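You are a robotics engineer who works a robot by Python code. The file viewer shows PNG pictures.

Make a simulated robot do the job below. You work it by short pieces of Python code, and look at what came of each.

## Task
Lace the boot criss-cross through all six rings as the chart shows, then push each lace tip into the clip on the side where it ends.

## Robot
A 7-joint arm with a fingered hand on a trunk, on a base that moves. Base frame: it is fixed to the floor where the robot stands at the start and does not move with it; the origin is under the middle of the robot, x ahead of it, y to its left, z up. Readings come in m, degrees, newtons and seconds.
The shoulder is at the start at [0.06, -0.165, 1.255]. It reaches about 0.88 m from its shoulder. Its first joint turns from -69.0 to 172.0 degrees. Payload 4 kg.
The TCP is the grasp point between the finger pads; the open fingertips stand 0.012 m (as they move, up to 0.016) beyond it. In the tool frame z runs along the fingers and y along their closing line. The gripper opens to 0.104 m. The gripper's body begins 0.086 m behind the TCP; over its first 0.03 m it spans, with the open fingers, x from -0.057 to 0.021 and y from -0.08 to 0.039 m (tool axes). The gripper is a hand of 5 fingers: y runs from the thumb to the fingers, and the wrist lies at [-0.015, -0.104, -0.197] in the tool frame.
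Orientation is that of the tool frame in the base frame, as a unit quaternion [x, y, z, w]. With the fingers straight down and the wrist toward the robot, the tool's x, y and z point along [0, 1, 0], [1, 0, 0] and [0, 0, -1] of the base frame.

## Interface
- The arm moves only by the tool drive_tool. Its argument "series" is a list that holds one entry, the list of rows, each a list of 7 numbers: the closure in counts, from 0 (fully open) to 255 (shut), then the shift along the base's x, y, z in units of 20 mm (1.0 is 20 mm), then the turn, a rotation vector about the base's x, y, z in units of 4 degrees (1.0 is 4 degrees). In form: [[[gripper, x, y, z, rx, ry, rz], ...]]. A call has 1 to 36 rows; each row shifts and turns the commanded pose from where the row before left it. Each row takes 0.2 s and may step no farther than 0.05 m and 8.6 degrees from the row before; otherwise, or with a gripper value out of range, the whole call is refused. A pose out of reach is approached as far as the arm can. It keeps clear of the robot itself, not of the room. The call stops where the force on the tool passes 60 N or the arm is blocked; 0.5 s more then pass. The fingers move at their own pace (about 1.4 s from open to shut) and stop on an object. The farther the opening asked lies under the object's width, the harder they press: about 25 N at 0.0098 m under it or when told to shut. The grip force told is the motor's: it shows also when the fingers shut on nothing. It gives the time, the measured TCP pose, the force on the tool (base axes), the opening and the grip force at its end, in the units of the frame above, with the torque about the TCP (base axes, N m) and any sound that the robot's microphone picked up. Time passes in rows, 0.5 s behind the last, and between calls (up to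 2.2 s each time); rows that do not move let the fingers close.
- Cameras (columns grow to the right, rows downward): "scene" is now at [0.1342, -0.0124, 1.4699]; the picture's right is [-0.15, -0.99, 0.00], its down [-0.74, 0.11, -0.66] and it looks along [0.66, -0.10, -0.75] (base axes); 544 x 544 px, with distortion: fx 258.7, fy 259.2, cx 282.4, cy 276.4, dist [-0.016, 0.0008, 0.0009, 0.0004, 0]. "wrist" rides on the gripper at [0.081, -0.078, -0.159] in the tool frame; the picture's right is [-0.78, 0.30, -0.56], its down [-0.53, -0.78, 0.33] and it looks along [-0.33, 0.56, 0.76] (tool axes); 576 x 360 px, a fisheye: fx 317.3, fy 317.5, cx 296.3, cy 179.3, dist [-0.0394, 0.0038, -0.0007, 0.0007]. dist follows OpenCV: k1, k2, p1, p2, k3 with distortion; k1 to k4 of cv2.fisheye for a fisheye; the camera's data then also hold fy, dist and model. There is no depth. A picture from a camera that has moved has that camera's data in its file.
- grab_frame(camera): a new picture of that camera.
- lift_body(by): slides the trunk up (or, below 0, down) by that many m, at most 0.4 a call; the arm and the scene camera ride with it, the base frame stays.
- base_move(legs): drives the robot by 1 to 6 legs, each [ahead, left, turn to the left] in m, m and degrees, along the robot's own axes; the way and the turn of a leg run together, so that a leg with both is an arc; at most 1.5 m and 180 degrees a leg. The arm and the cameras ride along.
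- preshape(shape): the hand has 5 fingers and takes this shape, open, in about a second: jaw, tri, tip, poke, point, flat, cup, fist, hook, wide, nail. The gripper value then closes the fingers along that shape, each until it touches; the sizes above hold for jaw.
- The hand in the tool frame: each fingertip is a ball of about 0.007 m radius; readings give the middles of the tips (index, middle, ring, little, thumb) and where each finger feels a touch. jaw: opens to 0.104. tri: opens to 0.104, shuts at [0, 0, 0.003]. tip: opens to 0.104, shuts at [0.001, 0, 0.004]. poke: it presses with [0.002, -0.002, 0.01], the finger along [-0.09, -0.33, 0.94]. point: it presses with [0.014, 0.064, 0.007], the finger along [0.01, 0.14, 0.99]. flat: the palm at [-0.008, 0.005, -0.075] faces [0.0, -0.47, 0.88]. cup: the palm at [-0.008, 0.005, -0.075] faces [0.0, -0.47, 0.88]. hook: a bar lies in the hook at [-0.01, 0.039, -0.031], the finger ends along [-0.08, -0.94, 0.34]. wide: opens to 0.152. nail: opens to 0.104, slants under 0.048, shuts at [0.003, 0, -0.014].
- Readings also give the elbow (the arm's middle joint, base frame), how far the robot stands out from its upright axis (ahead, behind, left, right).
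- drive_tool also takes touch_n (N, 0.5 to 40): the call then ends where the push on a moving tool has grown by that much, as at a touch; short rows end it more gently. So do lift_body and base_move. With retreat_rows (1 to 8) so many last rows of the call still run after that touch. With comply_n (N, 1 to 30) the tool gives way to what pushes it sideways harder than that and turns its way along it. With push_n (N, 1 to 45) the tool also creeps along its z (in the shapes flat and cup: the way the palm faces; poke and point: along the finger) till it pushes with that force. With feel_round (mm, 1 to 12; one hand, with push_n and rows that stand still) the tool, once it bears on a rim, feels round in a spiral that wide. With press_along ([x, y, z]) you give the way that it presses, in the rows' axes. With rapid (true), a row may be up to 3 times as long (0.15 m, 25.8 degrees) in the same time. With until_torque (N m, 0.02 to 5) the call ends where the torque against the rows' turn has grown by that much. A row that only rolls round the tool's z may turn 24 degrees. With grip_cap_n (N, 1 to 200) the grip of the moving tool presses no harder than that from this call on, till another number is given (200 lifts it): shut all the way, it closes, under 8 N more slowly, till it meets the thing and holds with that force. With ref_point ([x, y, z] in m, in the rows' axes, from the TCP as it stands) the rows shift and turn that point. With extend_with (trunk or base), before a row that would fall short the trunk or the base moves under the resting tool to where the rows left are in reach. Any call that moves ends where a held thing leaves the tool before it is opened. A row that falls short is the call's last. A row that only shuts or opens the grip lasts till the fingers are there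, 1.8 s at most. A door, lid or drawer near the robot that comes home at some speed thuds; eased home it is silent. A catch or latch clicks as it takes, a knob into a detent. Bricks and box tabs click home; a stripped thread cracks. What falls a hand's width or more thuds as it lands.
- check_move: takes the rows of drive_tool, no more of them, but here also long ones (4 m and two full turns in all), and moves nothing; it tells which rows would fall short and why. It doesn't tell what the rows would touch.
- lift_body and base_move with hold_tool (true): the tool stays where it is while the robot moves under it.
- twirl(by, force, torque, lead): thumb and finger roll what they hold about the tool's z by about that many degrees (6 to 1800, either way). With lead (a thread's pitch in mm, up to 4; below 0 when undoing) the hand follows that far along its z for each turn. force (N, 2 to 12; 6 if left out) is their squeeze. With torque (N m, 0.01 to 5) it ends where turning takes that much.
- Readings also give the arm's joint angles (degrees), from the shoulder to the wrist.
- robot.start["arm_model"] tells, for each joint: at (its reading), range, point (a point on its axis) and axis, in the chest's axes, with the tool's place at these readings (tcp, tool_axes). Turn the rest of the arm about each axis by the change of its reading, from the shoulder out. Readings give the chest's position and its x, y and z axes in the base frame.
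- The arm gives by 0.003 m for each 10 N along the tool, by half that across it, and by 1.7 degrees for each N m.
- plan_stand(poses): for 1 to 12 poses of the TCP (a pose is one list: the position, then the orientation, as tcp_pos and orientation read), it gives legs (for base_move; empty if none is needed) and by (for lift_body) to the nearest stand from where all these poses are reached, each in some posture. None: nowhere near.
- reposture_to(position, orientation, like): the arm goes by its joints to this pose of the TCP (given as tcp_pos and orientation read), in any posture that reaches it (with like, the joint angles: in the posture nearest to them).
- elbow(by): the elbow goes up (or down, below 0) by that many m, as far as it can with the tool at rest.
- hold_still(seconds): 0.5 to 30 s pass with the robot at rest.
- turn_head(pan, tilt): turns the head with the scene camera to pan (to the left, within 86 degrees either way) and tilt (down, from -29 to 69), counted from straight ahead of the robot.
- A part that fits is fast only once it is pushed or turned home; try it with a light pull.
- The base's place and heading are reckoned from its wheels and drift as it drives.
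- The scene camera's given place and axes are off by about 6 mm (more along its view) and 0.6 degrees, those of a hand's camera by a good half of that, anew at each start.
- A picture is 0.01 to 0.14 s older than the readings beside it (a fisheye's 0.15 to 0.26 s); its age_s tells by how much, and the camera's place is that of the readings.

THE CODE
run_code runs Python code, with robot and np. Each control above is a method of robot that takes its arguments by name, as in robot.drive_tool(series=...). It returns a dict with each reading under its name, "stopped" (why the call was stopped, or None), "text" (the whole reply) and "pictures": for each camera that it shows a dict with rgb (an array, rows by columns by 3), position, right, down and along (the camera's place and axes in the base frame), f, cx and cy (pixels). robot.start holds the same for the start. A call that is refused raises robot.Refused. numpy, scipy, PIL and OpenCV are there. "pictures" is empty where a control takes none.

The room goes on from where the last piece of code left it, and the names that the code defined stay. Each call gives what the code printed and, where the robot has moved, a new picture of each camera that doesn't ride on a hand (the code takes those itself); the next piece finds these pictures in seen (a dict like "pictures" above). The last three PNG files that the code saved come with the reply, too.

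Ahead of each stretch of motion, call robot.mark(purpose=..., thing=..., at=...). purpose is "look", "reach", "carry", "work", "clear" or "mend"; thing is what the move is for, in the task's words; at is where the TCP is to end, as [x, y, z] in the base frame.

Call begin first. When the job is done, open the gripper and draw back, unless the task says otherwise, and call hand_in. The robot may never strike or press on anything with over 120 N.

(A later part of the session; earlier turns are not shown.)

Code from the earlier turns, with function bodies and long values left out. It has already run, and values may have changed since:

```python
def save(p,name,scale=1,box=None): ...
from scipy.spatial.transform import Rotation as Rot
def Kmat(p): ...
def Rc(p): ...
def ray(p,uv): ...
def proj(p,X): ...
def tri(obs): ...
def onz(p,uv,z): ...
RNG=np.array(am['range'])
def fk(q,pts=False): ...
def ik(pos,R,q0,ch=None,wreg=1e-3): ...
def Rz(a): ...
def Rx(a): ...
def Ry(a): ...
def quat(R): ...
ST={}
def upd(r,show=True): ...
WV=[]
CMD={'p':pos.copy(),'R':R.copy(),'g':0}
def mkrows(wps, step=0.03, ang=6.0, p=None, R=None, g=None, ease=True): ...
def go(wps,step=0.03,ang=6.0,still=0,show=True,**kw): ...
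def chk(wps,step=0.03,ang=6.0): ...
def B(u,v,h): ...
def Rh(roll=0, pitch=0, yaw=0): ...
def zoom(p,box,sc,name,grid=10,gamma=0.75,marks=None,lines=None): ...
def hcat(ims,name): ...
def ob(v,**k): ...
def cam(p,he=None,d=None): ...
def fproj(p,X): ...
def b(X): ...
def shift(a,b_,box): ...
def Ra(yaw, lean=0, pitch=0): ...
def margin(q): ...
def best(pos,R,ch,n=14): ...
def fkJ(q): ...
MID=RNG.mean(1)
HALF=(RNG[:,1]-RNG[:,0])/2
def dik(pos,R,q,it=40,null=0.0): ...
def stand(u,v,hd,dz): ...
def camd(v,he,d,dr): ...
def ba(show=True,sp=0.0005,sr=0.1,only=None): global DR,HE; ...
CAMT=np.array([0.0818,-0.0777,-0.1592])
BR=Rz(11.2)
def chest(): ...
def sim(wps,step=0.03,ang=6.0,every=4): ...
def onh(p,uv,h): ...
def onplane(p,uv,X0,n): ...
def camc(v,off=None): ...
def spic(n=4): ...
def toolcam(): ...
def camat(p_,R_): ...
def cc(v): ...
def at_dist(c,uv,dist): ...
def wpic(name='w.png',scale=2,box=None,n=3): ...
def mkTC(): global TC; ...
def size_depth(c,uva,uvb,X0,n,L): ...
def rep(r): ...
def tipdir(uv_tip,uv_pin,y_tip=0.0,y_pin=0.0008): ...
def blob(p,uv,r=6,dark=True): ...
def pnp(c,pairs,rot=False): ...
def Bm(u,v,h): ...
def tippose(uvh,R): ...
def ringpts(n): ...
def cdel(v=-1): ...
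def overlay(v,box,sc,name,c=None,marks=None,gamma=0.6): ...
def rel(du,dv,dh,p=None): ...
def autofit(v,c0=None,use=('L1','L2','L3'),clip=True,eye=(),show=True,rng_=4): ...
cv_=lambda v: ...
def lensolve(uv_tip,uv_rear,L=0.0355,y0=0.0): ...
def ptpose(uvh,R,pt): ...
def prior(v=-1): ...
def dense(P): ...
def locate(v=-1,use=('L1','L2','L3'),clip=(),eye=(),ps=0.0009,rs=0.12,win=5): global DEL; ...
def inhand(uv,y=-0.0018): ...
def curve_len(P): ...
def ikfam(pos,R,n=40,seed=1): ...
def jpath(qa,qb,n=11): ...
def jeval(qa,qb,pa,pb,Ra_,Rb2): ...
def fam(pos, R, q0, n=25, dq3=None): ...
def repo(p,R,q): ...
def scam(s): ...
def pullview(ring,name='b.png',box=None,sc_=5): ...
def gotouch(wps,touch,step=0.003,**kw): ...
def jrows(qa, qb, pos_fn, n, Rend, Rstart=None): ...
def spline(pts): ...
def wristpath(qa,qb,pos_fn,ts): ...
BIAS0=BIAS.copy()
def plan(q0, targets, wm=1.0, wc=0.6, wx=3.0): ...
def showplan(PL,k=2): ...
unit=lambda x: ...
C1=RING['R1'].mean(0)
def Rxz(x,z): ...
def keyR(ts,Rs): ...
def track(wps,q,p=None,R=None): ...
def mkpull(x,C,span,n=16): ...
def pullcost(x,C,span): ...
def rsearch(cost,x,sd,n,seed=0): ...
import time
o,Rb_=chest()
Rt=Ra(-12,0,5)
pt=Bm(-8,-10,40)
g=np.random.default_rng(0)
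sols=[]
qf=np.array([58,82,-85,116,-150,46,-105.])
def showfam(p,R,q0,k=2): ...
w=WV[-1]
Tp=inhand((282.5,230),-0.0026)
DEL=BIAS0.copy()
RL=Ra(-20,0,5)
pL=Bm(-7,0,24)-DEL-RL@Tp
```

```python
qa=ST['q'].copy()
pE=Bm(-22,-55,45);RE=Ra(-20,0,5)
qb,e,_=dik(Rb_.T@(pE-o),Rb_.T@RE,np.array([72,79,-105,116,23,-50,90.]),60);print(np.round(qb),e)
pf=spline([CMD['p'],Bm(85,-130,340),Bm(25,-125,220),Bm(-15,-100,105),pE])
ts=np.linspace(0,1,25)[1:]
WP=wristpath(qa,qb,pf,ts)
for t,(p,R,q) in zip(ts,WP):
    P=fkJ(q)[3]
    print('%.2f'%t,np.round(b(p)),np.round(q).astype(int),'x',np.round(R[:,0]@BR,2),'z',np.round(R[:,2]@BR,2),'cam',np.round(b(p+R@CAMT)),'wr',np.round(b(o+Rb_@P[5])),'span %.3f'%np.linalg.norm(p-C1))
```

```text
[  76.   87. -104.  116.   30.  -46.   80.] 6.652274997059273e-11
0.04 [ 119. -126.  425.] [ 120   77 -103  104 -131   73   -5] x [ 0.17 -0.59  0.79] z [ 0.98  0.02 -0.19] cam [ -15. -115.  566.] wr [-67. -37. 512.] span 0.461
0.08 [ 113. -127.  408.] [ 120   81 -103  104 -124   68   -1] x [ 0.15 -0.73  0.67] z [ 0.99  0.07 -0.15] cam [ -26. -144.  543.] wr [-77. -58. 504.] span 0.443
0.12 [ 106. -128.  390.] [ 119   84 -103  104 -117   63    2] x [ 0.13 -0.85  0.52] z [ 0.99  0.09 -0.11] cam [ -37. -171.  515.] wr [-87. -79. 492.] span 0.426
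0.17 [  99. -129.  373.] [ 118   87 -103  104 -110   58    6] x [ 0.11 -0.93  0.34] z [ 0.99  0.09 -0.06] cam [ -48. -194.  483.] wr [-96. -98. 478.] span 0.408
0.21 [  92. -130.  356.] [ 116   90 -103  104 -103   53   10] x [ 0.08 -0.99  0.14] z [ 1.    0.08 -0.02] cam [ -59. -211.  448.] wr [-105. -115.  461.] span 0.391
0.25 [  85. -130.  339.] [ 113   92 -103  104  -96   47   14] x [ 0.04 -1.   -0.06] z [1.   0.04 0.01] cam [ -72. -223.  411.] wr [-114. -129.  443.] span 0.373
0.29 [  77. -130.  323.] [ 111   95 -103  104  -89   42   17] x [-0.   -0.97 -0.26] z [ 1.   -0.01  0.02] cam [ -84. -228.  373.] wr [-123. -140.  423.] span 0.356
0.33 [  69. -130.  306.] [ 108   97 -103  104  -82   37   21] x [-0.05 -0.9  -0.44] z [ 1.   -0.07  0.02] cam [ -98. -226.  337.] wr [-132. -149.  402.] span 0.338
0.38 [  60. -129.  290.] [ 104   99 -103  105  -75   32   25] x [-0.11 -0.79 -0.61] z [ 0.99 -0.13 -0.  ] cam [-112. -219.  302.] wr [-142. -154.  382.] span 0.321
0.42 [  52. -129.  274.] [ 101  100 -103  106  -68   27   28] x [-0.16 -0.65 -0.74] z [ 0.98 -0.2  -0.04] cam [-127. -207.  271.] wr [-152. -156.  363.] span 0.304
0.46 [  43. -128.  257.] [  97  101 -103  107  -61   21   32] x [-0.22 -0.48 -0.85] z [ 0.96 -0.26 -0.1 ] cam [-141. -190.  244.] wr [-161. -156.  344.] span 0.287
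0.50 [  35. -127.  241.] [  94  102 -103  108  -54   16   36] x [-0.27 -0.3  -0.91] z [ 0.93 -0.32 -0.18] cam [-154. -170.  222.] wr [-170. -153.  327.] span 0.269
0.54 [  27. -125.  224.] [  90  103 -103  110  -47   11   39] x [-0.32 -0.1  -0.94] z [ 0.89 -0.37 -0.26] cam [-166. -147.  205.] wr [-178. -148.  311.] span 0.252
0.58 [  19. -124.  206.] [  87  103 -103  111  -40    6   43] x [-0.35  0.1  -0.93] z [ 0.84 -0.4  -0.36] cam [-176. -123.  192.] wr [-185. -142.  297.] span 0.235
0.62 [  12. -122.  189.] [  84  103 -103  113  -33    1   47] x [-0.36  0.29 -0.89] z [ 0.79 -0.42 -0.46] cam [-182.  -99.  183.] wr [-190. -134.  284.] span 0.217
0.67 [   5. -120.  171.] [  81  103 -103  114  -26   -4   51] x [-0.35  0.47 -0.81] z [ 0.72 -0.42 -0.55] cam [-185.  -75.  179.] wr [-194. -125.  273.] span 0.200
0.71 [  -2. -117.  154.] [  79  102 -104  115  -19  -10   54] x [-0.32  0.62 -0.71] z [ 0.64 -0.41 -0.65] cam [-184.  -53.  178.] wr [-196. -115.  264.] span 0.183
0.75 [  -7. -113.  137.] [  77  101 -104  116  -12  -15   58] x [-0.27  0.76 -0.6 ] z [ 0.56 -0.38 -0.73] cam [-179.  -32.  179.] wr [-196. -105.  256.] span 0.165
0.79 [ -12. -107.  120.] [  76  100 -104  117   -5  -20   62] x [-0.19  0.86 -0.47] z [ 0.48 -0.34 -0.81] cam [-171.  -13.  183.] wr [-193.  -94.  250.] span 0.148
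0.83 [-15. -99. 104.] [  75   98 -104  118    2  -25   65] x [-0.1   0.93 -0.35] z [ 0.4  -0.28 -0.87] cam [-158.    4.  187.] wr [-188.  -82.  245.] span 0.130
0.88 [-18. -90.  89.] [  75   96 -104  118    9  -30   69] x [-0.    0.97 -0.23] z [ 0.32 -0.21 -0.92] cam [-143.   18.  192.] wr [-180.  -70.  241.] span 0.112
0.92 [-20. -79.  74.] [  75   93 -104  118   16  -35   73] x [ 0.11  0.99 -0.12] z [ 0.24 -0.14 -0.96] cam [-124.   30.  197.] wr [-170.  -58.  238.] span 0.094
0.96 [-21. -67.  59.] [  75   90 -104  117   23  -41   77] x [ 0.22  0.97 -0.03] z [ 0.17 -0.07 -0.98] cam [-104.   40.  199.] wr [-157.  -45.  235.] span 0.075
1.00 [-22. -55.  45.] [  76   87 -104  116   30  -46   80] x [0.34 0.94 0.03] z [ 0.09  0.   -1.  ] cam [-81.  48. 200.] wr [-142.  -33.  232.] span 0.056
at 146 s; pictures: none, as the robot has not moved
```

```python
from scipy.interpolate import CubicSpline
def wpath(qa,qb,x,pos_fn,ts,it=5):
    o,Rb_=chest();out=[];q=qa.copy();k=len(x)//4;tk=np.linspace(0,1,k+2)
    cs=CubicSpline(tk,np.vstack([np.zeros(4),x.reshape(k,4),np.zeros(4)]),bc_type='natural');idx=[0,1,3];oth=[2,4,5,6]
    for t in ts:
        q=q.copy();q[oth]=(qa+(qb-qa)*t)[oth]+cs(t);tg=Rb_.T@(pos_fn(t)-o)
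        for i in range(it):
            p,R,J,P=fkJ(q);A=J[:3,idx];q[idx]+=np.degrees(np.clip(np.linalg.solve(A.T@A+1e-5*np.eye(3),A.T@(tg-p)),-0.3,0.3))
        p,R,J,P=fkJ(q);out.append((o+Rb_@p,Rb_@R,q.copy(),o+P@Rb_.T))
    return out
def wcost(x,qa,qb,pos_fn,Ra0,n=14):
    W=wpath(qa,qb,x,pos_fn,np.linspace(0,1,n+1)[1:],3);c=0;qp=qa;Rp=Ra0
    for p,R,q,P in W:
        g=-R[2]
        c+=400*max(0,g[0]-0.1-0.5*max(g[2],0))**2+400*max(0,-g[2])**2*(g[0]>-0.5)
        c+=max(0,-215-b(p+R@CAMT)[1])**2*0.01+max(0,-180-b(P[5])[1])**2*0.01+max(0,15-margin(q))**2*0.2
        c+=np.sum((q-qp)**2)*0.002+np.degrees(Rot.from_matrix(R@Rp.T).magnitude())**2*0.004;qp=q;Rp=R
    return c
def showW(W,k=1,C=None):
    for i,(p,R,q,P) in enumerate(W):
        if i%k==k-1: print(i,np.round(b(p)).astype(int),np.round(q).astype(int),'x',np.round(R[:,0]@BR,2),'z',np.round(R[:,2]@BR,2),'cam',np.round(b(p+R@CAMT)).astype(int),'wr',np.round(b(P[5])).astype(int),'' if C is None else 'span %.3f'%np.linalg.norm(p-C))
from scipy.optimize import minimize
t0=time.time()
x0=np.array([0,0,30,0, 0,-10,30,50, 0,-20,10,60.])
res=minimize(wcost,x0,args=(qa,qb,pf,ST['R']),method='L-BFGS-B',options=dict(maxiter=40,eps=0.05));print(res.fun,time.time()-t0,np.round(res.x))
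xW=res.x;W=wpath(qa,qb,xW,pf,np.linspace(0,1,29)[1:]);showW(W,1,C1)
```

```text
33.222297012939286 23.96146512031555 [  5. -13.  35.  26.  11. -26.  55.  47.   3. -28.  34.  33.]
0 [ 120 -126  428] [ 119   75 -102  104 -134   79   -2] x [ 0.14 -0.57  0.81] z [ 0.98 -0.07 -0.21] cam [-10 -98 570] wr [-56 -19 514] span 0.464
1 [ 115 -127  413] [ 118   75 -101  104 -130   80    5] x [ 0.09 -0.68  0.72] z [ 0.97 -0.1  -0.21] cam [ -17 -112  556] wr [-56 -22 511] span 0.448
2 [ 109 -128  398] [ 117   75 -101  103 -126   81   11] x [ 0.03 -0.78  0.62] z [ 0.97 -0.14 -0.21] cam [ -23 -123  541] wr [-56 -26 509] span 0.433
3 [ 103 -129  383] [ 116   76 -100  103 -122   81   18] x [-0.04 -0.86  0.51] z [ 0.96 -0.18 -0.23] cam [ -30 -133  525] wr [-55 -30 507] span 0.418
4 [  97 -129  368] [ 115   76  -99  102 -118   82   25] x [-0.12 -0.91  0.39] z [ 0.94 -0.23 -0.25] cam [ -38 -141  509] wr [-53 -35 505] span 0.403
5 [  91 -130  354] [ 114   76  -99  101 -114   82   32] x [-0.21 -0.94  0.26] z [ 0.92 -0.29 -0.28] cam [ -46 -148  492] wr [-51 -41 502] span 0.388
6 [  85 -130  339] [ 113   76  -98  100 -110   83   39] x [-0.31 -0.94  0.13] z [ 0.88 -0.34 -0.33] cam [ -54 -152  475] wr [-48 -48 500] span 0.373
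7 [  78 -130  325] [ 111   76  -96   99 -106   83   46] x [-0.42 -0.91  0.01] z [ 0.84 -0.39 -0.38] cam [ -63 -154  458] wr [-45 -56 497] span 0.358
8 [  71 -130  311] [ 110   77  -95   97 -101   82   53] x [-0.52 -0.85 -0.11] z [ 0.79 -0.43 -0.44] cam [ -71 -155  442] wr [-42 -65 493] span 0.343
9 [  64 -130  297] [108  77 -94  96 -97  82  60] x [-0.62 -0.76 -0.21] z [ 0.73 -0.46 -0.51] cam [ -80 -155  426] wr [-41 -77 488] span 0.329
10 [  57 -129  283] [106  78 -93  94 -93  80  67] x [-0.71 -0.64 -0.3 ] z [ 0.67 -0.47 -0.58] cam [ -89 -154  410] wr [-40 -90 481] span 0.314
11 [  49 -128  269] [105  79 -93  93 -89  78  73] x [-0.78 -0.51 -0.37] z [ 0.61 -0.46 -0.64] cam [ -99 -153  394] wr [ -43 -105  472] span 0.299
12 [  42 -127  255] [103  81 -92  92 -84  75  78] x [-0.83 -0.37 -0.42] z [ 0.56 -0.44 -0.7 ] cam [-108 -151  377] wr [ -48 -121  460] span 0.284
13 [  35 -127  241] [101  83 -92  92 -80  72  83] x [-0.86 -0.22 -0.47] z [ 0.52 -0.4  -0.76] cam [-119 -150  358] wr [ -56 -136  445] span 0.269
14 [  28 -125  226] [ 99  85 -93  92 -76  66  86] x [-0.86 -0.08 -0.5 ] z [ 0.49 -0.36 -0.79] cam [-130 -148  339] wr [ -68 -151  426] span 0.254
15 [  21 -124  211] [ 97  88 -94  93 -71  60  89] x [-0.85  0.06 -0.52] z [ 0.48 -0.3  -0.82] cam [-142 -145  317] wr [ -83 -165  405] span 0.240
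16 [  15 -123  197] [ 94  91 -95  95 -66  53  90] x [-0.82  0.21 -0.53] z [ 0.48 -0.25 -0.84] cam [-153 -139  295] wr [-100 -175  381] span 0.225
17 [   9 -121  181] [ 92  94 -96  96 -60  46  92] x [-0.77  0.35 -0.53] z [ 0.49 -0.21 -0.85] cam [-164 -131  273] wr [-118 -182  356] span 0.210
18 [   3 -119  166] [ 88  97 -98  98 -54  37  92] x [-0.71  0.48 -0.51] z [ 0.49 -0.16 -0.85] cam [-173 -120  251] wr [-136 -184  330] span 0.195
19 [  -2 -116  151] [ 85  98 -99 100 -48  29  92] x [-0.64  0.61 -0.47] z [ 0.5  -0.13 -0.86] cam [-180 -106  232] wr [-153 -181  304] span 0.180
20 [  -7 -113  137] [  81  100 -101  103  -40   20   91] x [-0.55  0.73 -0.41] z [ 0.5  -0.11 -0.86] cam [-183  -88  216] wr [-168 -173  281] span 0.165
21 [ -11 -108  122] [  77  100 -102  105  -32   10   90] x [-0.44  0.83 -0.33] z [ 0.49 -0.09 -0.87] cam [-183  -68  205] wr [-180 -159  260] span 0.150
22 [ -14 -102  108] [  74  100 -102  108  -23    1   89] x [-0.32  0.92 -0.25] z [ 0.47 -0.08 -0.88] cam [-179  -45  197] wr [-188 -142  244] span 0.135
23 [-17 -94  95] [  72   99 -103  111  -13   -8   88] x [-0.18  0.97 -0.16] z [ 0.43 -0.06 -0.9 ] cam [-169  -23  194] wr [-191 -120  232] span 0.120
24 [-19 -86  82] [  72   97 -103  114   -3  -17   86] x [-0.04  1.   -0.07] z [ 0.38 -0.05 -0.92] cam [-154   -1  194] wr [-189  -97  226] span 0.104
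25 [-20 -76  70] [  72   95 -104  116    8  -27   84] x [ 0.1   1.   -0.01] z [ 0.3  -0.04 -0.95] cam [-134   18  197] wr [-180  -74  225] span 0.088
26 [-21 -66  57] [  74   91 -104  117   19  -36   82] x [0.23 0.97 0.03] z [ 0.21 -0.02 -0.98] cam [-110   35  199] wr [-165  -53  228] span 0.072
27 [-22 -55  45] [  76   87 -104  116   30  -46   80] x [0.34 0.94 0.03] z [ 0.09  0.   -1.  ] cam [-81  48 200] wr [-142  -33  232] span 0.056
at 146 s; pictures: none, as the robot has not moved
```

```python
wps=[(p,R,None) for p,R,q,P in W[:20]]
sim(wps,ang=8.4);chk(wps,ang=8.4)
print([round(np.degrees(Rot.from_matrix(W[i+1][1]@W[i][1].T).magnitude()),1) for i in range(27)])
```

```text
3 e0.0000 [ 118   75 -101  104 -130   80    5] tcp [ 115. -127.  413.] elb [-336. -157.  432.] wr [-56. -22. 512.] cam [ -17. -112.  556.]
7 e0.0000 [ 116   76 -100  103 -122   81   18] tcp [ 103. -129.  383.] elb [-338. -158.  428.] wr [-55. -30. 507.] cam [ -30. -133.  525.]
11 e0.0000 [ 114   76  -98  101 -114   82   32] tcp [  91. -130.  354.] elb [-338. -159.  424.] wr [-51. -41. 502.] cam [ -46. -148.  492.]
15 e0.0000 [ 112   76  -98   99 -105   82   46] tcp [  78. -130.  325.] elb [-339. -159.  421.] wr [-45. -56. 497.] cam [ -63. -154.  458.]
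19 e0.0000 [110  77 -97  96 -97  81  60] tcp [  64. -130.  297.] elb [-342. -160.  416.] wr [-41. -77. 488.] cam [ -80. -155.  426.]
23 e0.0000 [108  79 -97  93 -88  78  73] tcp [  49. -128.  269.] elb [-352. -163.  409.] wr [ -43. -105.  472.] cam [ -99. -153.  394.]
27 e0.0000 [105  83 -97  92 -79  71  82] tcp [  35. -127.  241.] elb [-372. -168.  399.] wr [ -56. -137.  445.] cam [-119. -150.  358.]
31 e0.0000 [102  88 -99  93 -71  60  89] tcp [  21. -124.  211.] elb [-403. -173.  388.] wr [ -83. -165.  405.] cam [-142. -145.  317.]
35 e0.0000 [  98   94 -103   96  -61   46   92] tcp [   9. -121.  181.] elb [-438. -174.  380.] wr [-118. -182.  356.] cam [-164. -131.  273.]
39 e0.0000 [  96   99 -109  100  -51   30   94] tcp [  -2. -116.  151.] elb [-465. -173.  376.] wr [-153. -181.  304.] cam [-180. -106.  232.]
40 every row is in reach
fingertips at the last pose, as now bent (base frame): [[0.751, -0.164, 1.177], [0.74, -0.17, 1.218], [0.749, -0.174, 1.233], [0.756, -0.177, 1.243], [0.749, -0.178, 1.179]]
[np.float64(9.0), np.float64(9.0), np.float64(9.1), np.float64(9.3), np.float64(9.5), np.float64(9.8), np.float64(10.0), np.float64(10.2), np.float64(10.3), np.float64(10.3), np.float64(10.2), np.float64(9.9), np.float64(9.5), np.float64(9.2), np.float64(9.0), np.float64(8.9), np.float64(8.9), np.float64(8.9), np.float64(9.0), np.float64(9.3), np.float64(9.6), np.float64(9.9), np.float64(10.0), np.float64(10.0), np.float64(9.9), np.float64(9.7), np.float64(9.8)]
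at 146 s; pictures: scene
```

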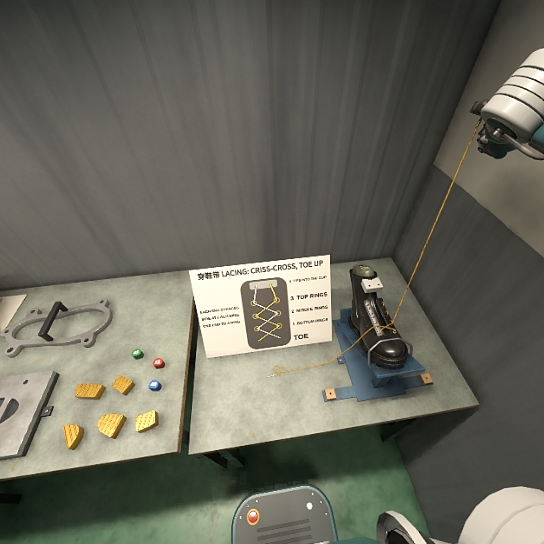

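```python
W2=wpath(qa,qb,xW,pf,np.linspace(0,20/28,27)[1:])
wps=[(p,R,None) for p,R,q,P in W2]
print(len(mkrows(wps,0.03,8.4)[0]))
robot.mark(purpose='carry',thing='lace tip from the bottom right ring, toward the middle left ring',at=pL.tolist())
r=go(wps,ang=8.4);rep(r)
s=spic(3);zoom(s,(330,220,500,400),5,'b.png',gamma=0.8,grid=20)
qL,e,_=dik(Rb_.T@(pL-o),Rb_.T@RL,np.array([72,79,-105,116,23,-50,90.]),60);print(np.round(qL))
for p,R,P in jpath(ST['q'],qL): print(np.round(b(p)),np.round(R[:,0]@BR,2),np.round(b(p+R@CAMT)))
```

```text
26
t 152.2 stop None p [0.749, -0.1694, 1.1372] F [-0.2, 0.1, -0.3] w 0.0 g 2.6 q [88.9, 98.5, -102.6, 99.9, -49.0, 29.7, 92.6] elb [0.3036, -0.3088, 1.3676]
  err mm [-0.5 -1.8 -0.9] deg [-0.13  0.19  0.31]
    moment: [0.02, -0.03, 0.0]
    width: 0.0
    grasp_force: 2.6
    fingertips: [[0.0052, 0.0047, -0.0132], [-0.0084, -0.0048, -0.0528], [-0.0249, -0.0063, -0.0612], [-0.0358, -0.0074, -0.0668], [0.0027, -0.0095, -0.0146]]
    touch: [[0.0005, -0.0006, -0.009], -, -, -, [0.0007, -0.0043, -0.0091]]
[  72.   79. -105.  116.   23.  -51.   90.]
[  -5. -118.  152.] [-0.64  0.61 -0.47] [-182. -108.  234.]
[ 17. -94. 159.] [-0.57  0.7  -0.43] [-164.  -80.  231.]
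[ 35. -75. 163.] [-0.49  0.79 -0.37] [-147.  -53.  230.]
[ 49. -61. 162.] [-0.41  0.86 -0.3 ] [-131.  -29.  229.]
[ 59. -51. 155.] [-0.32  0.92 -0.21] [-117.   -6.  227.]
[ 64. -43. 142.] [-0.21  0.97 -0.13] [-103.   15.  224.]
[ 63. -37. 124.] [-0.1   0.99 -0.05] [-92.  33. 219.]
[ 56. -32. 100.] [0.01 1.   0.01] [-82.  50. 211.]
[ 41. -26.  73.] [0.13 0.99 0.05] [-75.  65. 201.]
[ 18. -19.  44.] [0.24 0.97 0.06] [-71.  80. 187.]
[-13. -10.  16.] [0.34 0.94 0.03] [-72.  94. 170.]
at 152 s; pictures: scene, b.png
```

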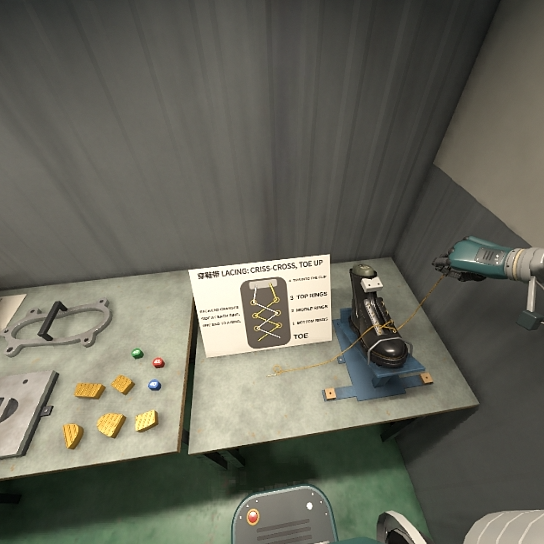

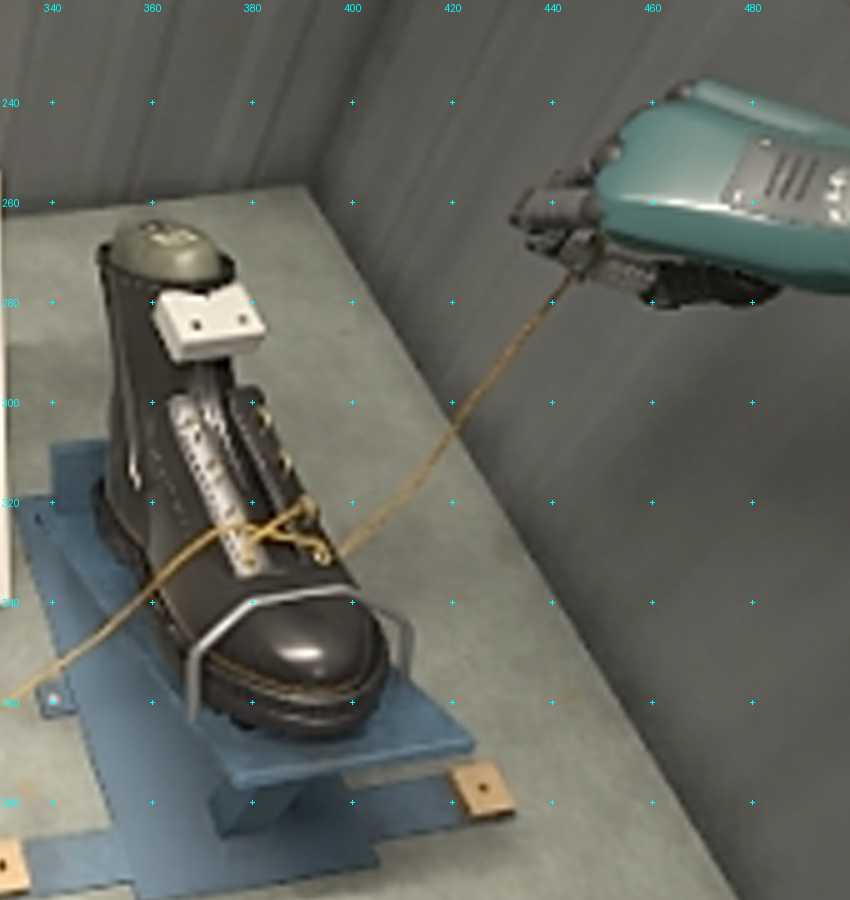

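```python
for k in (24,25):
    print(k)
    for p,R,P in jpath(ST['q'],W[k][2],6): print(np.round(b(p)),np.round(R[:,0]@BR,2),np.round(b(p+R@CAMT)))
```

```text
24
[  -5. -118.  152.] [-0.64  0.61 -0.47] [-182. -108.  234.]
[  5. -97. 151.] [-0.55  0.72 -0.41] [-175.  -80.  225.]
[ 10. -86. 145.] [-0.45  0.83 -0.33] [-168.  -55.  219.]
[  8. -82. 131.] [-0.33  0.91 -0.24] [-162.  -33.  212.]
[ -1. -82. 110.] [-0.19  0.97 -0.15] [-158.  -15.  204.]
[-21. -85.  82.] [-0.04  1.   -0.07] [-156.   -1.  194.]
25
[  -5. -118.  152.] [-0.64  0.61 -0.47] [-182. -108.  234.]
[ 12. -92. 156.] [-0.53  0.74 -0.4 ] [-169.  -73.  227.]
[ 21. -79. 152.] [-0.4   0.86 -0.3 ] [-157.  -43.  223.]
[ 20. -75. 135.] [-0.25  0.95 -0.18] [-147.  -17.  218.]
[  7. -75. 107.] [-0.08  0.99 -0.07] [-140.    3.  209.]
[-22. -75.  69.] [ 0.1   1.   -0.01] [-136.   19.  196.]
at 152 s; pictures: none, as the robot has not moved
```

```python
repo(W[24][0],W[24][1],W[24][2])
r=go([(Bm(-22,-72,62),W[25][1],None),(Bm(-22,-56,44),W[26][1],None),(Bm(-19,-35,27),RL,None),(pL,RL,None,0.015)],ang=8,still=2);rep(r)
w=wpic('w.png');s=spic(3);zoom(s,(340,270,440,370),8,'b.png',gamma=0.8,grid=20)
overlay(-1,(200,150,380,300),6,'a.png')
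```

```text
Traceback (most recent call last):
  File "code109", line 1, in <module>
    repo(W[24][0],W[24][1],W[24][2])
    ~~~~^^^^^^^^^^^^^^^^^^^^^^^^^^^^
  File "code71", line 3, in repo
    r=upd(robot.reposture_to(position=np.array(p).tolist(),orientation=quat(R),like=np.array(q).tolist()));CMD.update(p=np.array(p),R=R);return r
          ~~~~~~~~~~~~~~~~~~^^^^^^^^^^^^^^^^^^^^^^^^^^^^^^^^^^^^^^^^^^^^^^^^^^^^^^^^^^^^^^^^^^^^^^^^^^^^^
Refused: it found no way there; nothing moved
at 153 s; pictures: scene
```

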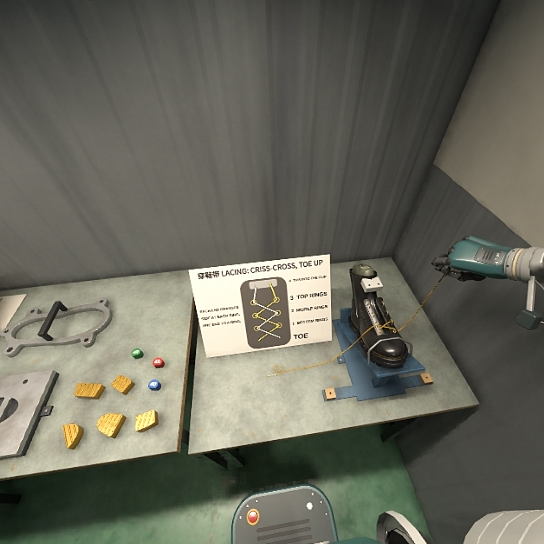

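```python
cands=[W[23]]
for k,dh in ((24,35),(23,35)):
    p,R,q,P=W[k];p2=p+np.array([0,0,dh/1000]);q2,e,_=dik(Rb_.T@(p2-o),Rb_.T@R,q,60);cands.append((p2,R,q2,None))
for p,R,q,_ in cands:
    print(np.round(b(p)),np.round(q))
    try:
        repo(p,R,q);break
    except robot.Refused as e: print('refused',e)
```

```text
[-17. -94.  95.] [  72.   99. -103.  111.  -13.   -8.   88.]
refused it found no way there; nothing moved
[-19. -86. 117.] [ 67. 100. -94. 117.  15. -18.  70.]
refused it found no way there; nothing moved
[-17. -94. 130.] [ 55. 102. -83. 114.   5.  -8.  74.]
t 158.0 stop None p [0.7302, -0.1487, 1.1169] F [0.3, -0.1, 0.6] w 0.0 g 3.1 q [138.2, 115.3, -143.9, 113.8, -114.7, 28.2, 174.6] elb [0.2554, -0.2918, 1.2618]
at 158 s; pictures: scene
```

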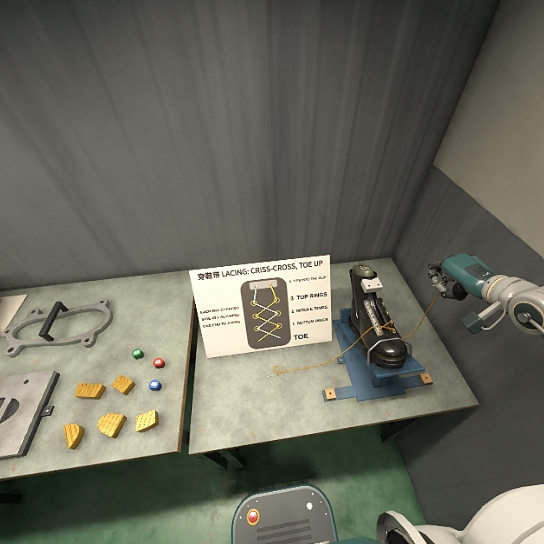

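```python
rep(ST['r']);o,Rb_=chest();print(b(o),b(ST['r']['elbow']))
s=spic(3);zoom(s,(330,220,500,400),5,'b.png',gamma=0.8,grid=20)
w=wpic('w.png')
RNG0=RNG.copy()
qs=np.clip(ST['q'],RNG[:,0]+2,RNG[:,1]-2)
F=fam(ST['p'],ST['R'],qs+np.array([-3,0,3,0,3,0,-3]),n=30)
for q in F: print(np.round(q).astype(int),np.round(b(o+Rb_@fkJ(q)[3][3])))
wps=[(Bm(-22,-72,82),W[25][1],None),(Bm(-22,-56,50),W[26][1],None),(Bm(-19,-35,27),RL,None),(pL,RL,None,0.015)]
sim(wps,every=1);chk(wps)
```

```text
moment: [0.01, 0.03, 0.0]
    width: 0.0
    grasp_force: 3.1
    fingertips: [[0.0046, 0.0041, -0.0137], [-0.0084, -0.0048, -0.0528], [-0.0249, -0.0063, -0.0612], [-0.0358, -0.0074, -0.0668], [0.0027, -0.0095, -0.0146]]
    touch: [[0.0024, -0.0011, -0.0086], -, -, -, [0.0021, -0.0036, -0.0098]]
[-494.7667  331.6274  388.5778] [-511.1352 -142.3196  275.1778]
WV 55 given-cmd [0.8 0.1 0.8]
[ 143  118 -146  113 -115   31  172] [-512. -139.  259.]
0 e0.0264 [ 156  129 -147  115 -122   44  172] tcp [-18. -89. 118.] elb [-504. -105.  194.] wr [-194. -116.  273.] cam [-162.  -10.  224.]
1 e0.0233 [ 165  141 -147  116 -130   56  170] tcp [-19. -83. 106.] elb [-484.  -55.  134.] wr [-194. -104.  262.] cam [-154.    2.  219.]
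2 e0.0251 [ 170  147 -147  117 -136   62  171] tcp [-21. -78.  94.] elb [-468.  -26.  109.] wr [-191.  -92.  256.] cam [-145.   13.  214.]
3 e0.0516 [ 170  147 -147  117 -142   65  172] tcp [-22. -72.  82.] elb [-468.  -26.  109.] wr [-192.  -89.  260.] cam [-136.   22.  209.]
4 e0.0885 [ 170  147 -147  118 -148   69  172] tcp [-22. -64.  66.] elb [-468.  -26.  109.] wr [-192.  -88.  261.] cam [-124.   34.  201.]
5 e0.1259 [ 170  147 -147  118 -153   74  172] tcp [-22. -56.  50.] elb [-468.  -26.  109.] wr [-193.  -87.  262.] cam [-111.   44.  192.]
6 e0.1641 [ 170  147 -147  119 -158   81  172] tcp [-21. -46.  38.] elb [-468.  -26.  109.] wr [-193.  -85.  264.] cam [-94.  57. 187.]
7 e0.2021 [ 170  147 -147  119 -163   88  172] tcp [-19. -35.  27.] elb [-468.  -26.  109.] wr [-193.  -84.  265.] cam [-78.  68. 182.]
8 e0.2163 [ 170  147 -147  120 -164   89  172] tcp [-15. -23.  22.] elb [-468.  -26.  109.] wr [-195.  -81.  268.] cam [-74.  81. 176.]
9 e0.2276 [ 170  147 -147  120 -164   89  172] tcp [-11. -10.  16.] elb [-468.  -26.  109.] wr [-196.  -78.  271.] cam [-70.  93. 171.]
10 would fall short: row 1, 2, 3, 4, 5, 6, 7, 8, 9, 10 (row 1: joint 3, 7 at its end (1 is at the shoulder); short by 0.009 m and 3.0 degrees; another posture of the arm reaches the last pose; with extend_with the robot looks for a place from which the rows are in reach)
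fingertips at the last pose, as now bent (base frame): [[0.724, -0.061, 1.017], [0.711, -0.073, 1.055], [0.705, -0.09, 1.062], [0.702, -0.101, 1.067], [0.71, -0.061, 1.017]]
at 160 s; pictures: scene, b.png, w.png
```

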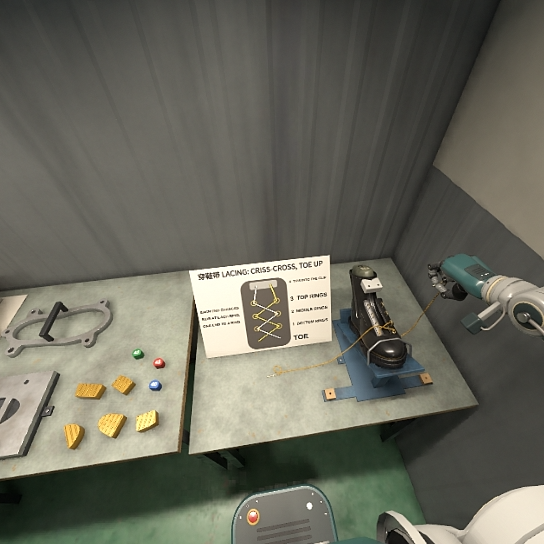

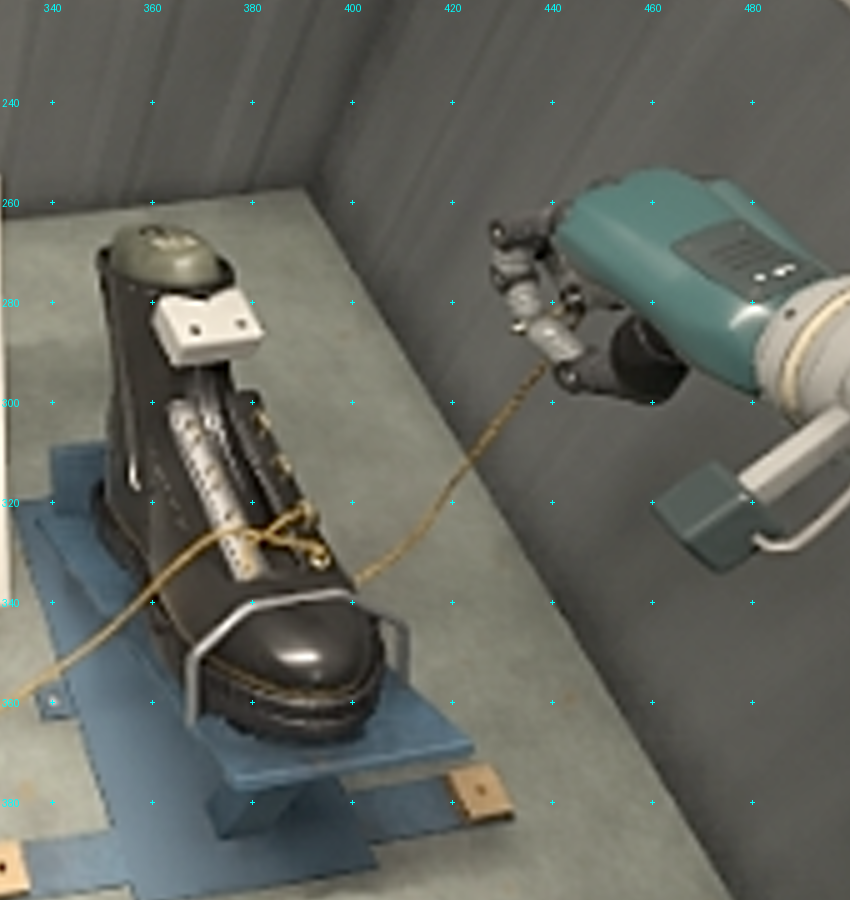

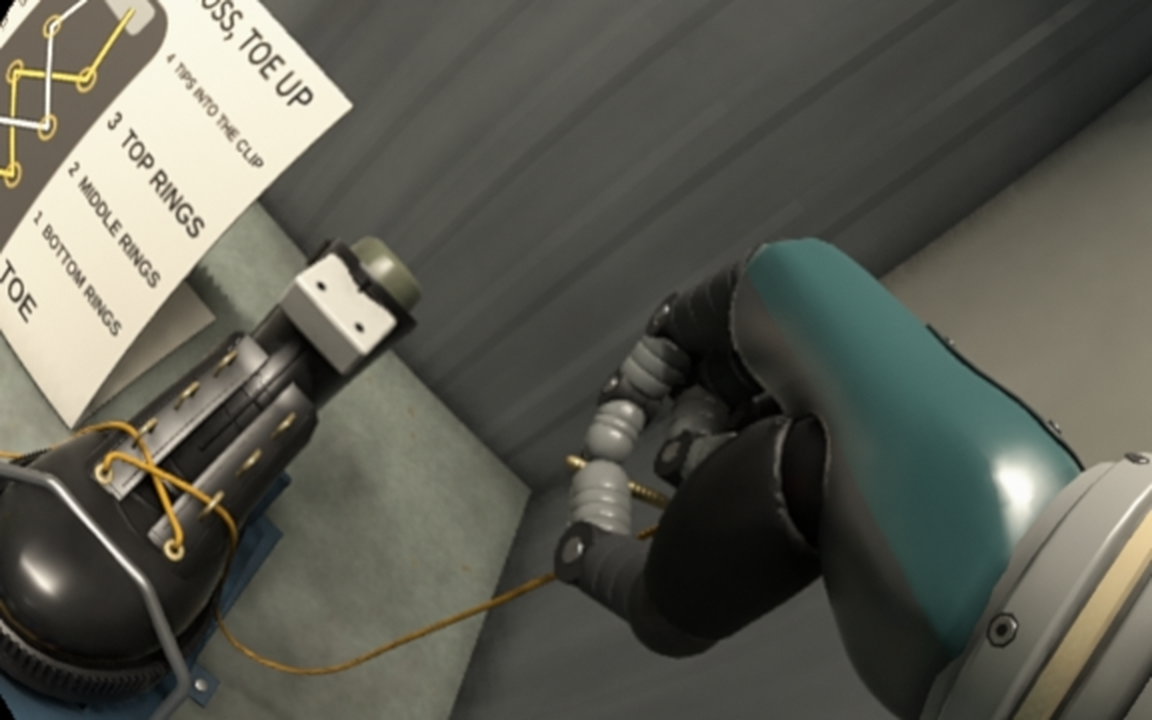

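```python
c=locate(-1,use=('R1','R2','R3','L2','L3'),clip=('CL','CR'),ps=0.003,rs=0.3)
overlay(-1,(30,150,170,290),7,'a.png',c=c)
RNG=np.array([[-69,172],[-25,149],[-149,149],[0,146],[-166,166],[-117,117],[-175.5,175.5]],float)
def swivel(q,sg,n=25,p=None,R=None):
    p_,R_,J,P=fkJ(q);prev=None;out=[]
    for i in range(n):
        N=np.linalg.svd(fkJ(q)[2])[2][-1];N=N*np.sign(N@prev) if prev is not None else N*np.sign(N[2])*sg
        prev=N;q,e,P=dik(p_,R_,q+N*12,20);out.append(q)
        print(np.round(q).astype(int),'%.4f'%e,np.round(b(o+Rb_@P[3])))
    return out
SW=swivel(ST['q'].copy(),1,26)
```

```text
DEL [ 2.8 -2.1  0.5] vs prior [-0.8 -0.6 -1.1] rms 0.45 NP [-21.4 -93.2 143.4]
[ 137  114 -143  114 -115   27  176] 0.0003 [-513. -147.  281.]
[ 137  114 -143  114 -115   27  176] 0.0003 [-513. -147.  281.]
[ 137  114 -143  114 -115   27  176] 0.0003 [-513. -147.  281.]
[ 137  114 -143  114 -115   27  176] 0.0003 [-513. -147.  281.]
[ 137  114 -143  114 -115   27  176] 0.0003 [-513. -147.  281.]
[ 137  114 -143  114 -115   27  176] 0.0003 [-513. -147.  281.]
[ 137  114 -143  114 -115   27  176] 0.0003 [-513. -147.  281.]
[ 137  114 -143  114 -115   27  176] 0.0003 [-513. -147.  281.]
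[ 137  114 -143  114 -115   27  176] 0.0003 [-513. -147.  281.]
[ 137  114 -143  114 -115   27  176] 0.0003 [-513. -147.  281.]
[ 137  114 -143  114 -115   27  176] 0.0003 [-513. -147.  281.]
[ 137  114 -143  114 -115   27  176] 0.0003 [-513. -147.  281.]
[ 137  114 -143  114 -115   27  176] 0.0003 [-513. -147.  281.]
[ 137  114 -143  114 -115   27  176] 0.0003 [-513. -147.  281.]
[ 137  114 -143  114 -115   27  176] 0.0003 [-513. -147.  281.]
[ 137  114 -143  114 -115   27  176] 0.0003 [-513. -147.  281.]
[ 137  114 -143  114 -115   27  176] 0.0003 [-513. -147.  281.]
[ 137  114 -143  114 -115   27  176] 0.0003 [-513. -147.  281.]
[ 137  114 -143  114 -115   27  176] 0.0003 [-513. -147.  281.]
[ 137  114 -143  114 -115   27  176] 0.0003 [-513. -147.  281.]
[ 137  114 -143  114 -115   27  176] 0.0003 [-513. -147.  281.]
[ 137  114 -143  114 -115   27  176] 0.0003 [-513. -147.  281.]
[ 137  114 -143  114 -115   27  176] 0.0003 [-513. -147.  281.]
[ 137  114 -143  114 -115   27  176] 0.0003 [-513. -147.  281.]
[ 137  114 -143  114 -115   27  176] 0.0003 [-513. -147.  281.]
[ 137  114 -143  114 -115   27  176] 0.0003 [-513. -147.  281.]
at 160 s; pictures: a.png
```

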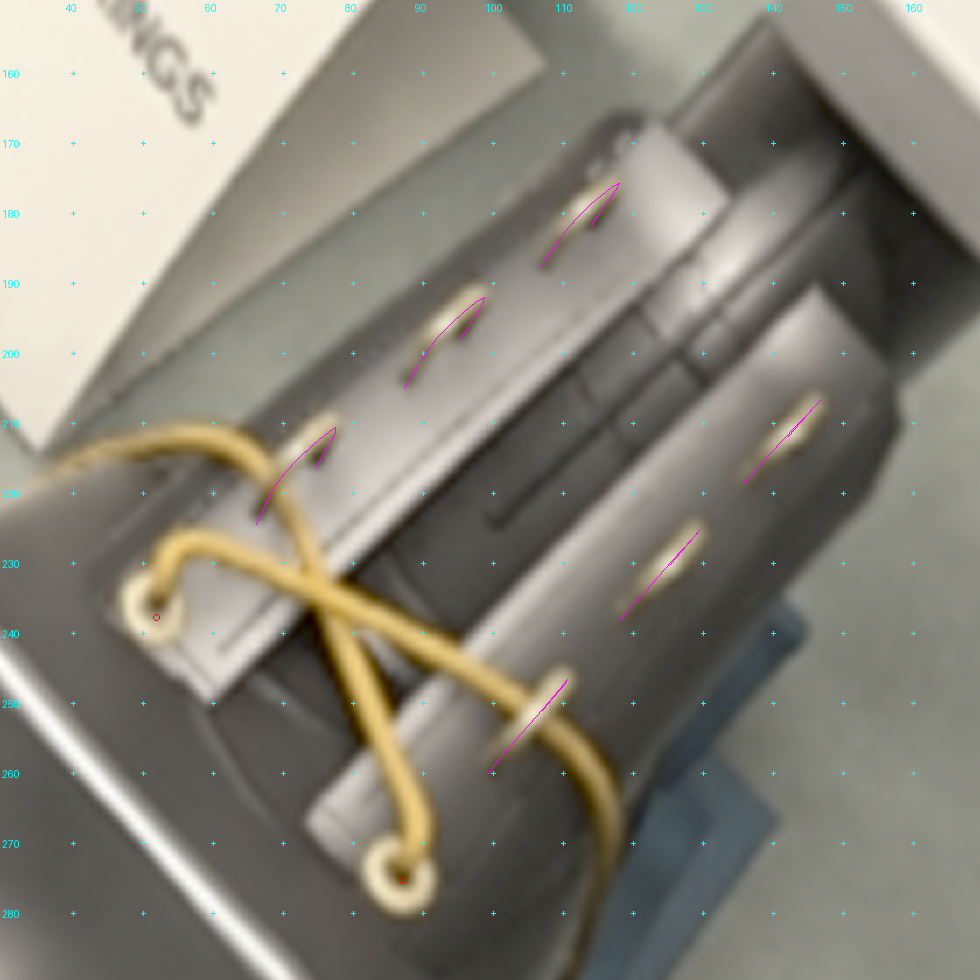

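```python
def simq(wps,bias=0.0,ang=6.0,step=0.03,q=None,show=0,sub=2):
    rows,*_=mkrows(wps,step,ang);o,Rb_=chest();q=ST['q'].copy() if q is None else q.copy();p=CMD['p'].copy();R=CMD['R'].copy();em=0;out=[]
    for i,rw in enumerate(rows):
        for k in range(sub):
            p=p+np.array(rw[1:4])*0.02/sub;R=Rot.from_rotvec(np.array(rw[4:])*4/sub,degrees=True).as_matrix()@R
            if bias:
                N=np.linalg.svd(fkJ(q)[2])[2][-1];z=(q-MID)/HALF;q=q+N*np.clip(-bias*(N@z**3),-3,3)
            q,e,P=dik(Rb_.T@(p-o),Rb_.T@R,q,8);em=max(em,e)
        out.append(q)
        if show and i%show==show-1: print(i,'e%.4f'%e,np.round(q).astype(int),np.round(b(p)),'elb',np.round(b(o+Rb_@P[3])))
    return q,em,np.array(out)
qa=ST['q'].copy()
qE,e,_=dik(Rb_.T@(pE-o),Rb_.T@RE,np.array([100,82,-130,116,26,-44,90.]),60);print(np.round(qE))
pf2=spline([CMD['p'],Bm(-22,-84,92),pE])
for via in ([0,10,12,-18, 0,18,12,-16],[0,20,15,-28, 0,20,12,-18],[0,30,15,-38, 0,25,8,-22]):
    W3=wpath(qa,qE,np.array(via,float),pf2,np.linspace(0,1,17)[1:])
    wps=[(p,R,None) for p,R,q,P in W3]
    print(via,len(mkrows(wps)[0]))
    for bs in (0,1,4):
        q,em,Q=simq(wps,bs);print('  ',bs,np.round(q),'%.4f'%em,'max dq',np.abs(np.diff(Q,axis=0)).max().round())
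showW(W3)
```

```text
[ 101.   85. -131.  115.   30.  -44.   83.]
[0, 10, 12, -18, 0, 18, 12, -16] 17
   0 [ 53.  86. -81. 115.  31. -46.  78.] 0.0159 max dq 41.0
   1 [ 53.  86. -80. 115.  31. -46.  78.] 0.0086 max dq 38.0
   4 [ 59.  86. -87. 115.  31. -46.  79.] 0.0000 max dq 20.0
[0, 20, 15, -28, 0, 20, 12, -18] 20
   0 [ 54.  86. -82. 115.  31. -46.  78.] 0.0180 max dq 25.0
   1 [ 56.  86. -84. 115.  31. -46.  79.] 0.0109 max dq 23.0
   4 [ 68.  86. -96. 115.  30. -46.  80.] 0.0000 max dq 15.0
[0, 30, 15, -38, 0, 25, 8, -22] 20
   0 [ 55.  86. -83. 115.  31. -46.  79.] 0.0201 max dq 21.0
   1 [ 58.  86. -86. 115.  31. -46.  79.] 0.0142 max dq 20.0
   4 [ 67.  86. -95. 115.  30. -46.  80.] 0.0000 max dq 17.0
0 [-18 -93 124] [ 135  110 -143  110  -99   28  159] x [-0.29  0.94 -0.16] z [ 0.39 -0.04 -0.92] cam [-172  -36  230] wr [-181 -135  271] 
1 [-19 -92 118] [ 132  108 -142  106  -83   27  144] x [-0.37  0.92 -0.14] z [ 0.38  0.01 -0.93] cam [-175  -49  227] wr [-176 -149  267] 
2 [-19 -91 113] [ 128  105 -141  104  -68   25  131] x [-0.42  0.9  -0.12] z [ 0.38  0.06 -0.92] cam [-178  -60  222] wr [-174 -161  259] 
3 [-20 -89 107] [ 124  104 -141  102  -54   23  119] x [-0.43  0.9  -0.08] z [ 0.39  0.1  -0.92] cam [-181  -65  215] wr [-175 -168  248] 
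4 [-21 -87 101] [ 120  103 -140  101  -41   20  109] x [-0.41  0.91 -0.05] z [ 0.41  0.14 -0.9 ] cam [-183  -66  208] wr [-180 -170  236] 
5 [-22 -85  96] [ 116  102 -139  102  -29   16  102] x [-0.36  0.93  0.01] z [ 0.42  0.17 -0.89] cam [-183  -61  203] wr [-186 -166  224] 
6 [-22 -83  90] [ 112  102 -138  103  -19   11   97] x [-0.28  0.96  0.07] z [ 0.43  0.19 -0.88] cam [-180  -52  201] wr [-192 -157  216] 
7 [-22 -81  85] [ 109  101 -137  105  -11    5   94] x [-0.18  0.97  0.13] z [ 0.42  0.2  -0.88] cam [-174  -41  201] wr [-196 -146  211] 
8 [-23 -78  80] [ 107  101 -137  108   -4   -1   93] x [-0.08  0.98  0.18] z [ 0.41  0.2  -0.89] cam [-165  -30  204] wr [-197 -132  209] 
9 [-23 -75  75] [ 106  100 -136  110    3   -8   92] x [0.02 0.97 0.22] z [ 0.39  0.2  -0.9 ] cam [-155  -19  207] wr [-196 -118  209] 
10 [-23 -72  70] [ 104   98 -135  112    8  -14   91] x [0.11 0.96 0.24] z [ 0.36  0.18 -0.91] cam [-143   -8  209] wr [-192 -103  212] 
11 [-23 -69  65] [ 104   97 -134  113   13  -21   90] x [0.19 0.95 0.23] z [ 0.32  0.16 -0.93] cam [-131    2  210] wr [-186  -89  216] 
12 [-23 -66  60] [ 103   94 -133  114   18  -27   89] x [0.25 0.95 0.2 ] z [ 0.28  0.13 -0.95] cam [-119   13  210] wr [-178  -76  220] 
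13 [-22 -62  55] [ 102   92 -133  115   22  -33   87] x [0.29 0.94 0.16] z [ 0.22  0.1  -0.97] cam [-106   24  208] wr [-168  -62  225] 
14 [-22 -59  50] [ 102   89 -132  115   26  -39   85] x [0.32 0.94 0.1 ] z [ 0.16  0.05 -0.99] cam [-94  36 205] wr [-156  -48  229] 
15 [-22 -55  45] [ 101   85 -131  115   30  -44   83] x [0.34 0.94 0.03] z [ 0.09  0.   -1.  ] cam [-81  48 200] wr [-142  -33  233]
at 160 s; pictures: none, as the robot has not moved
```

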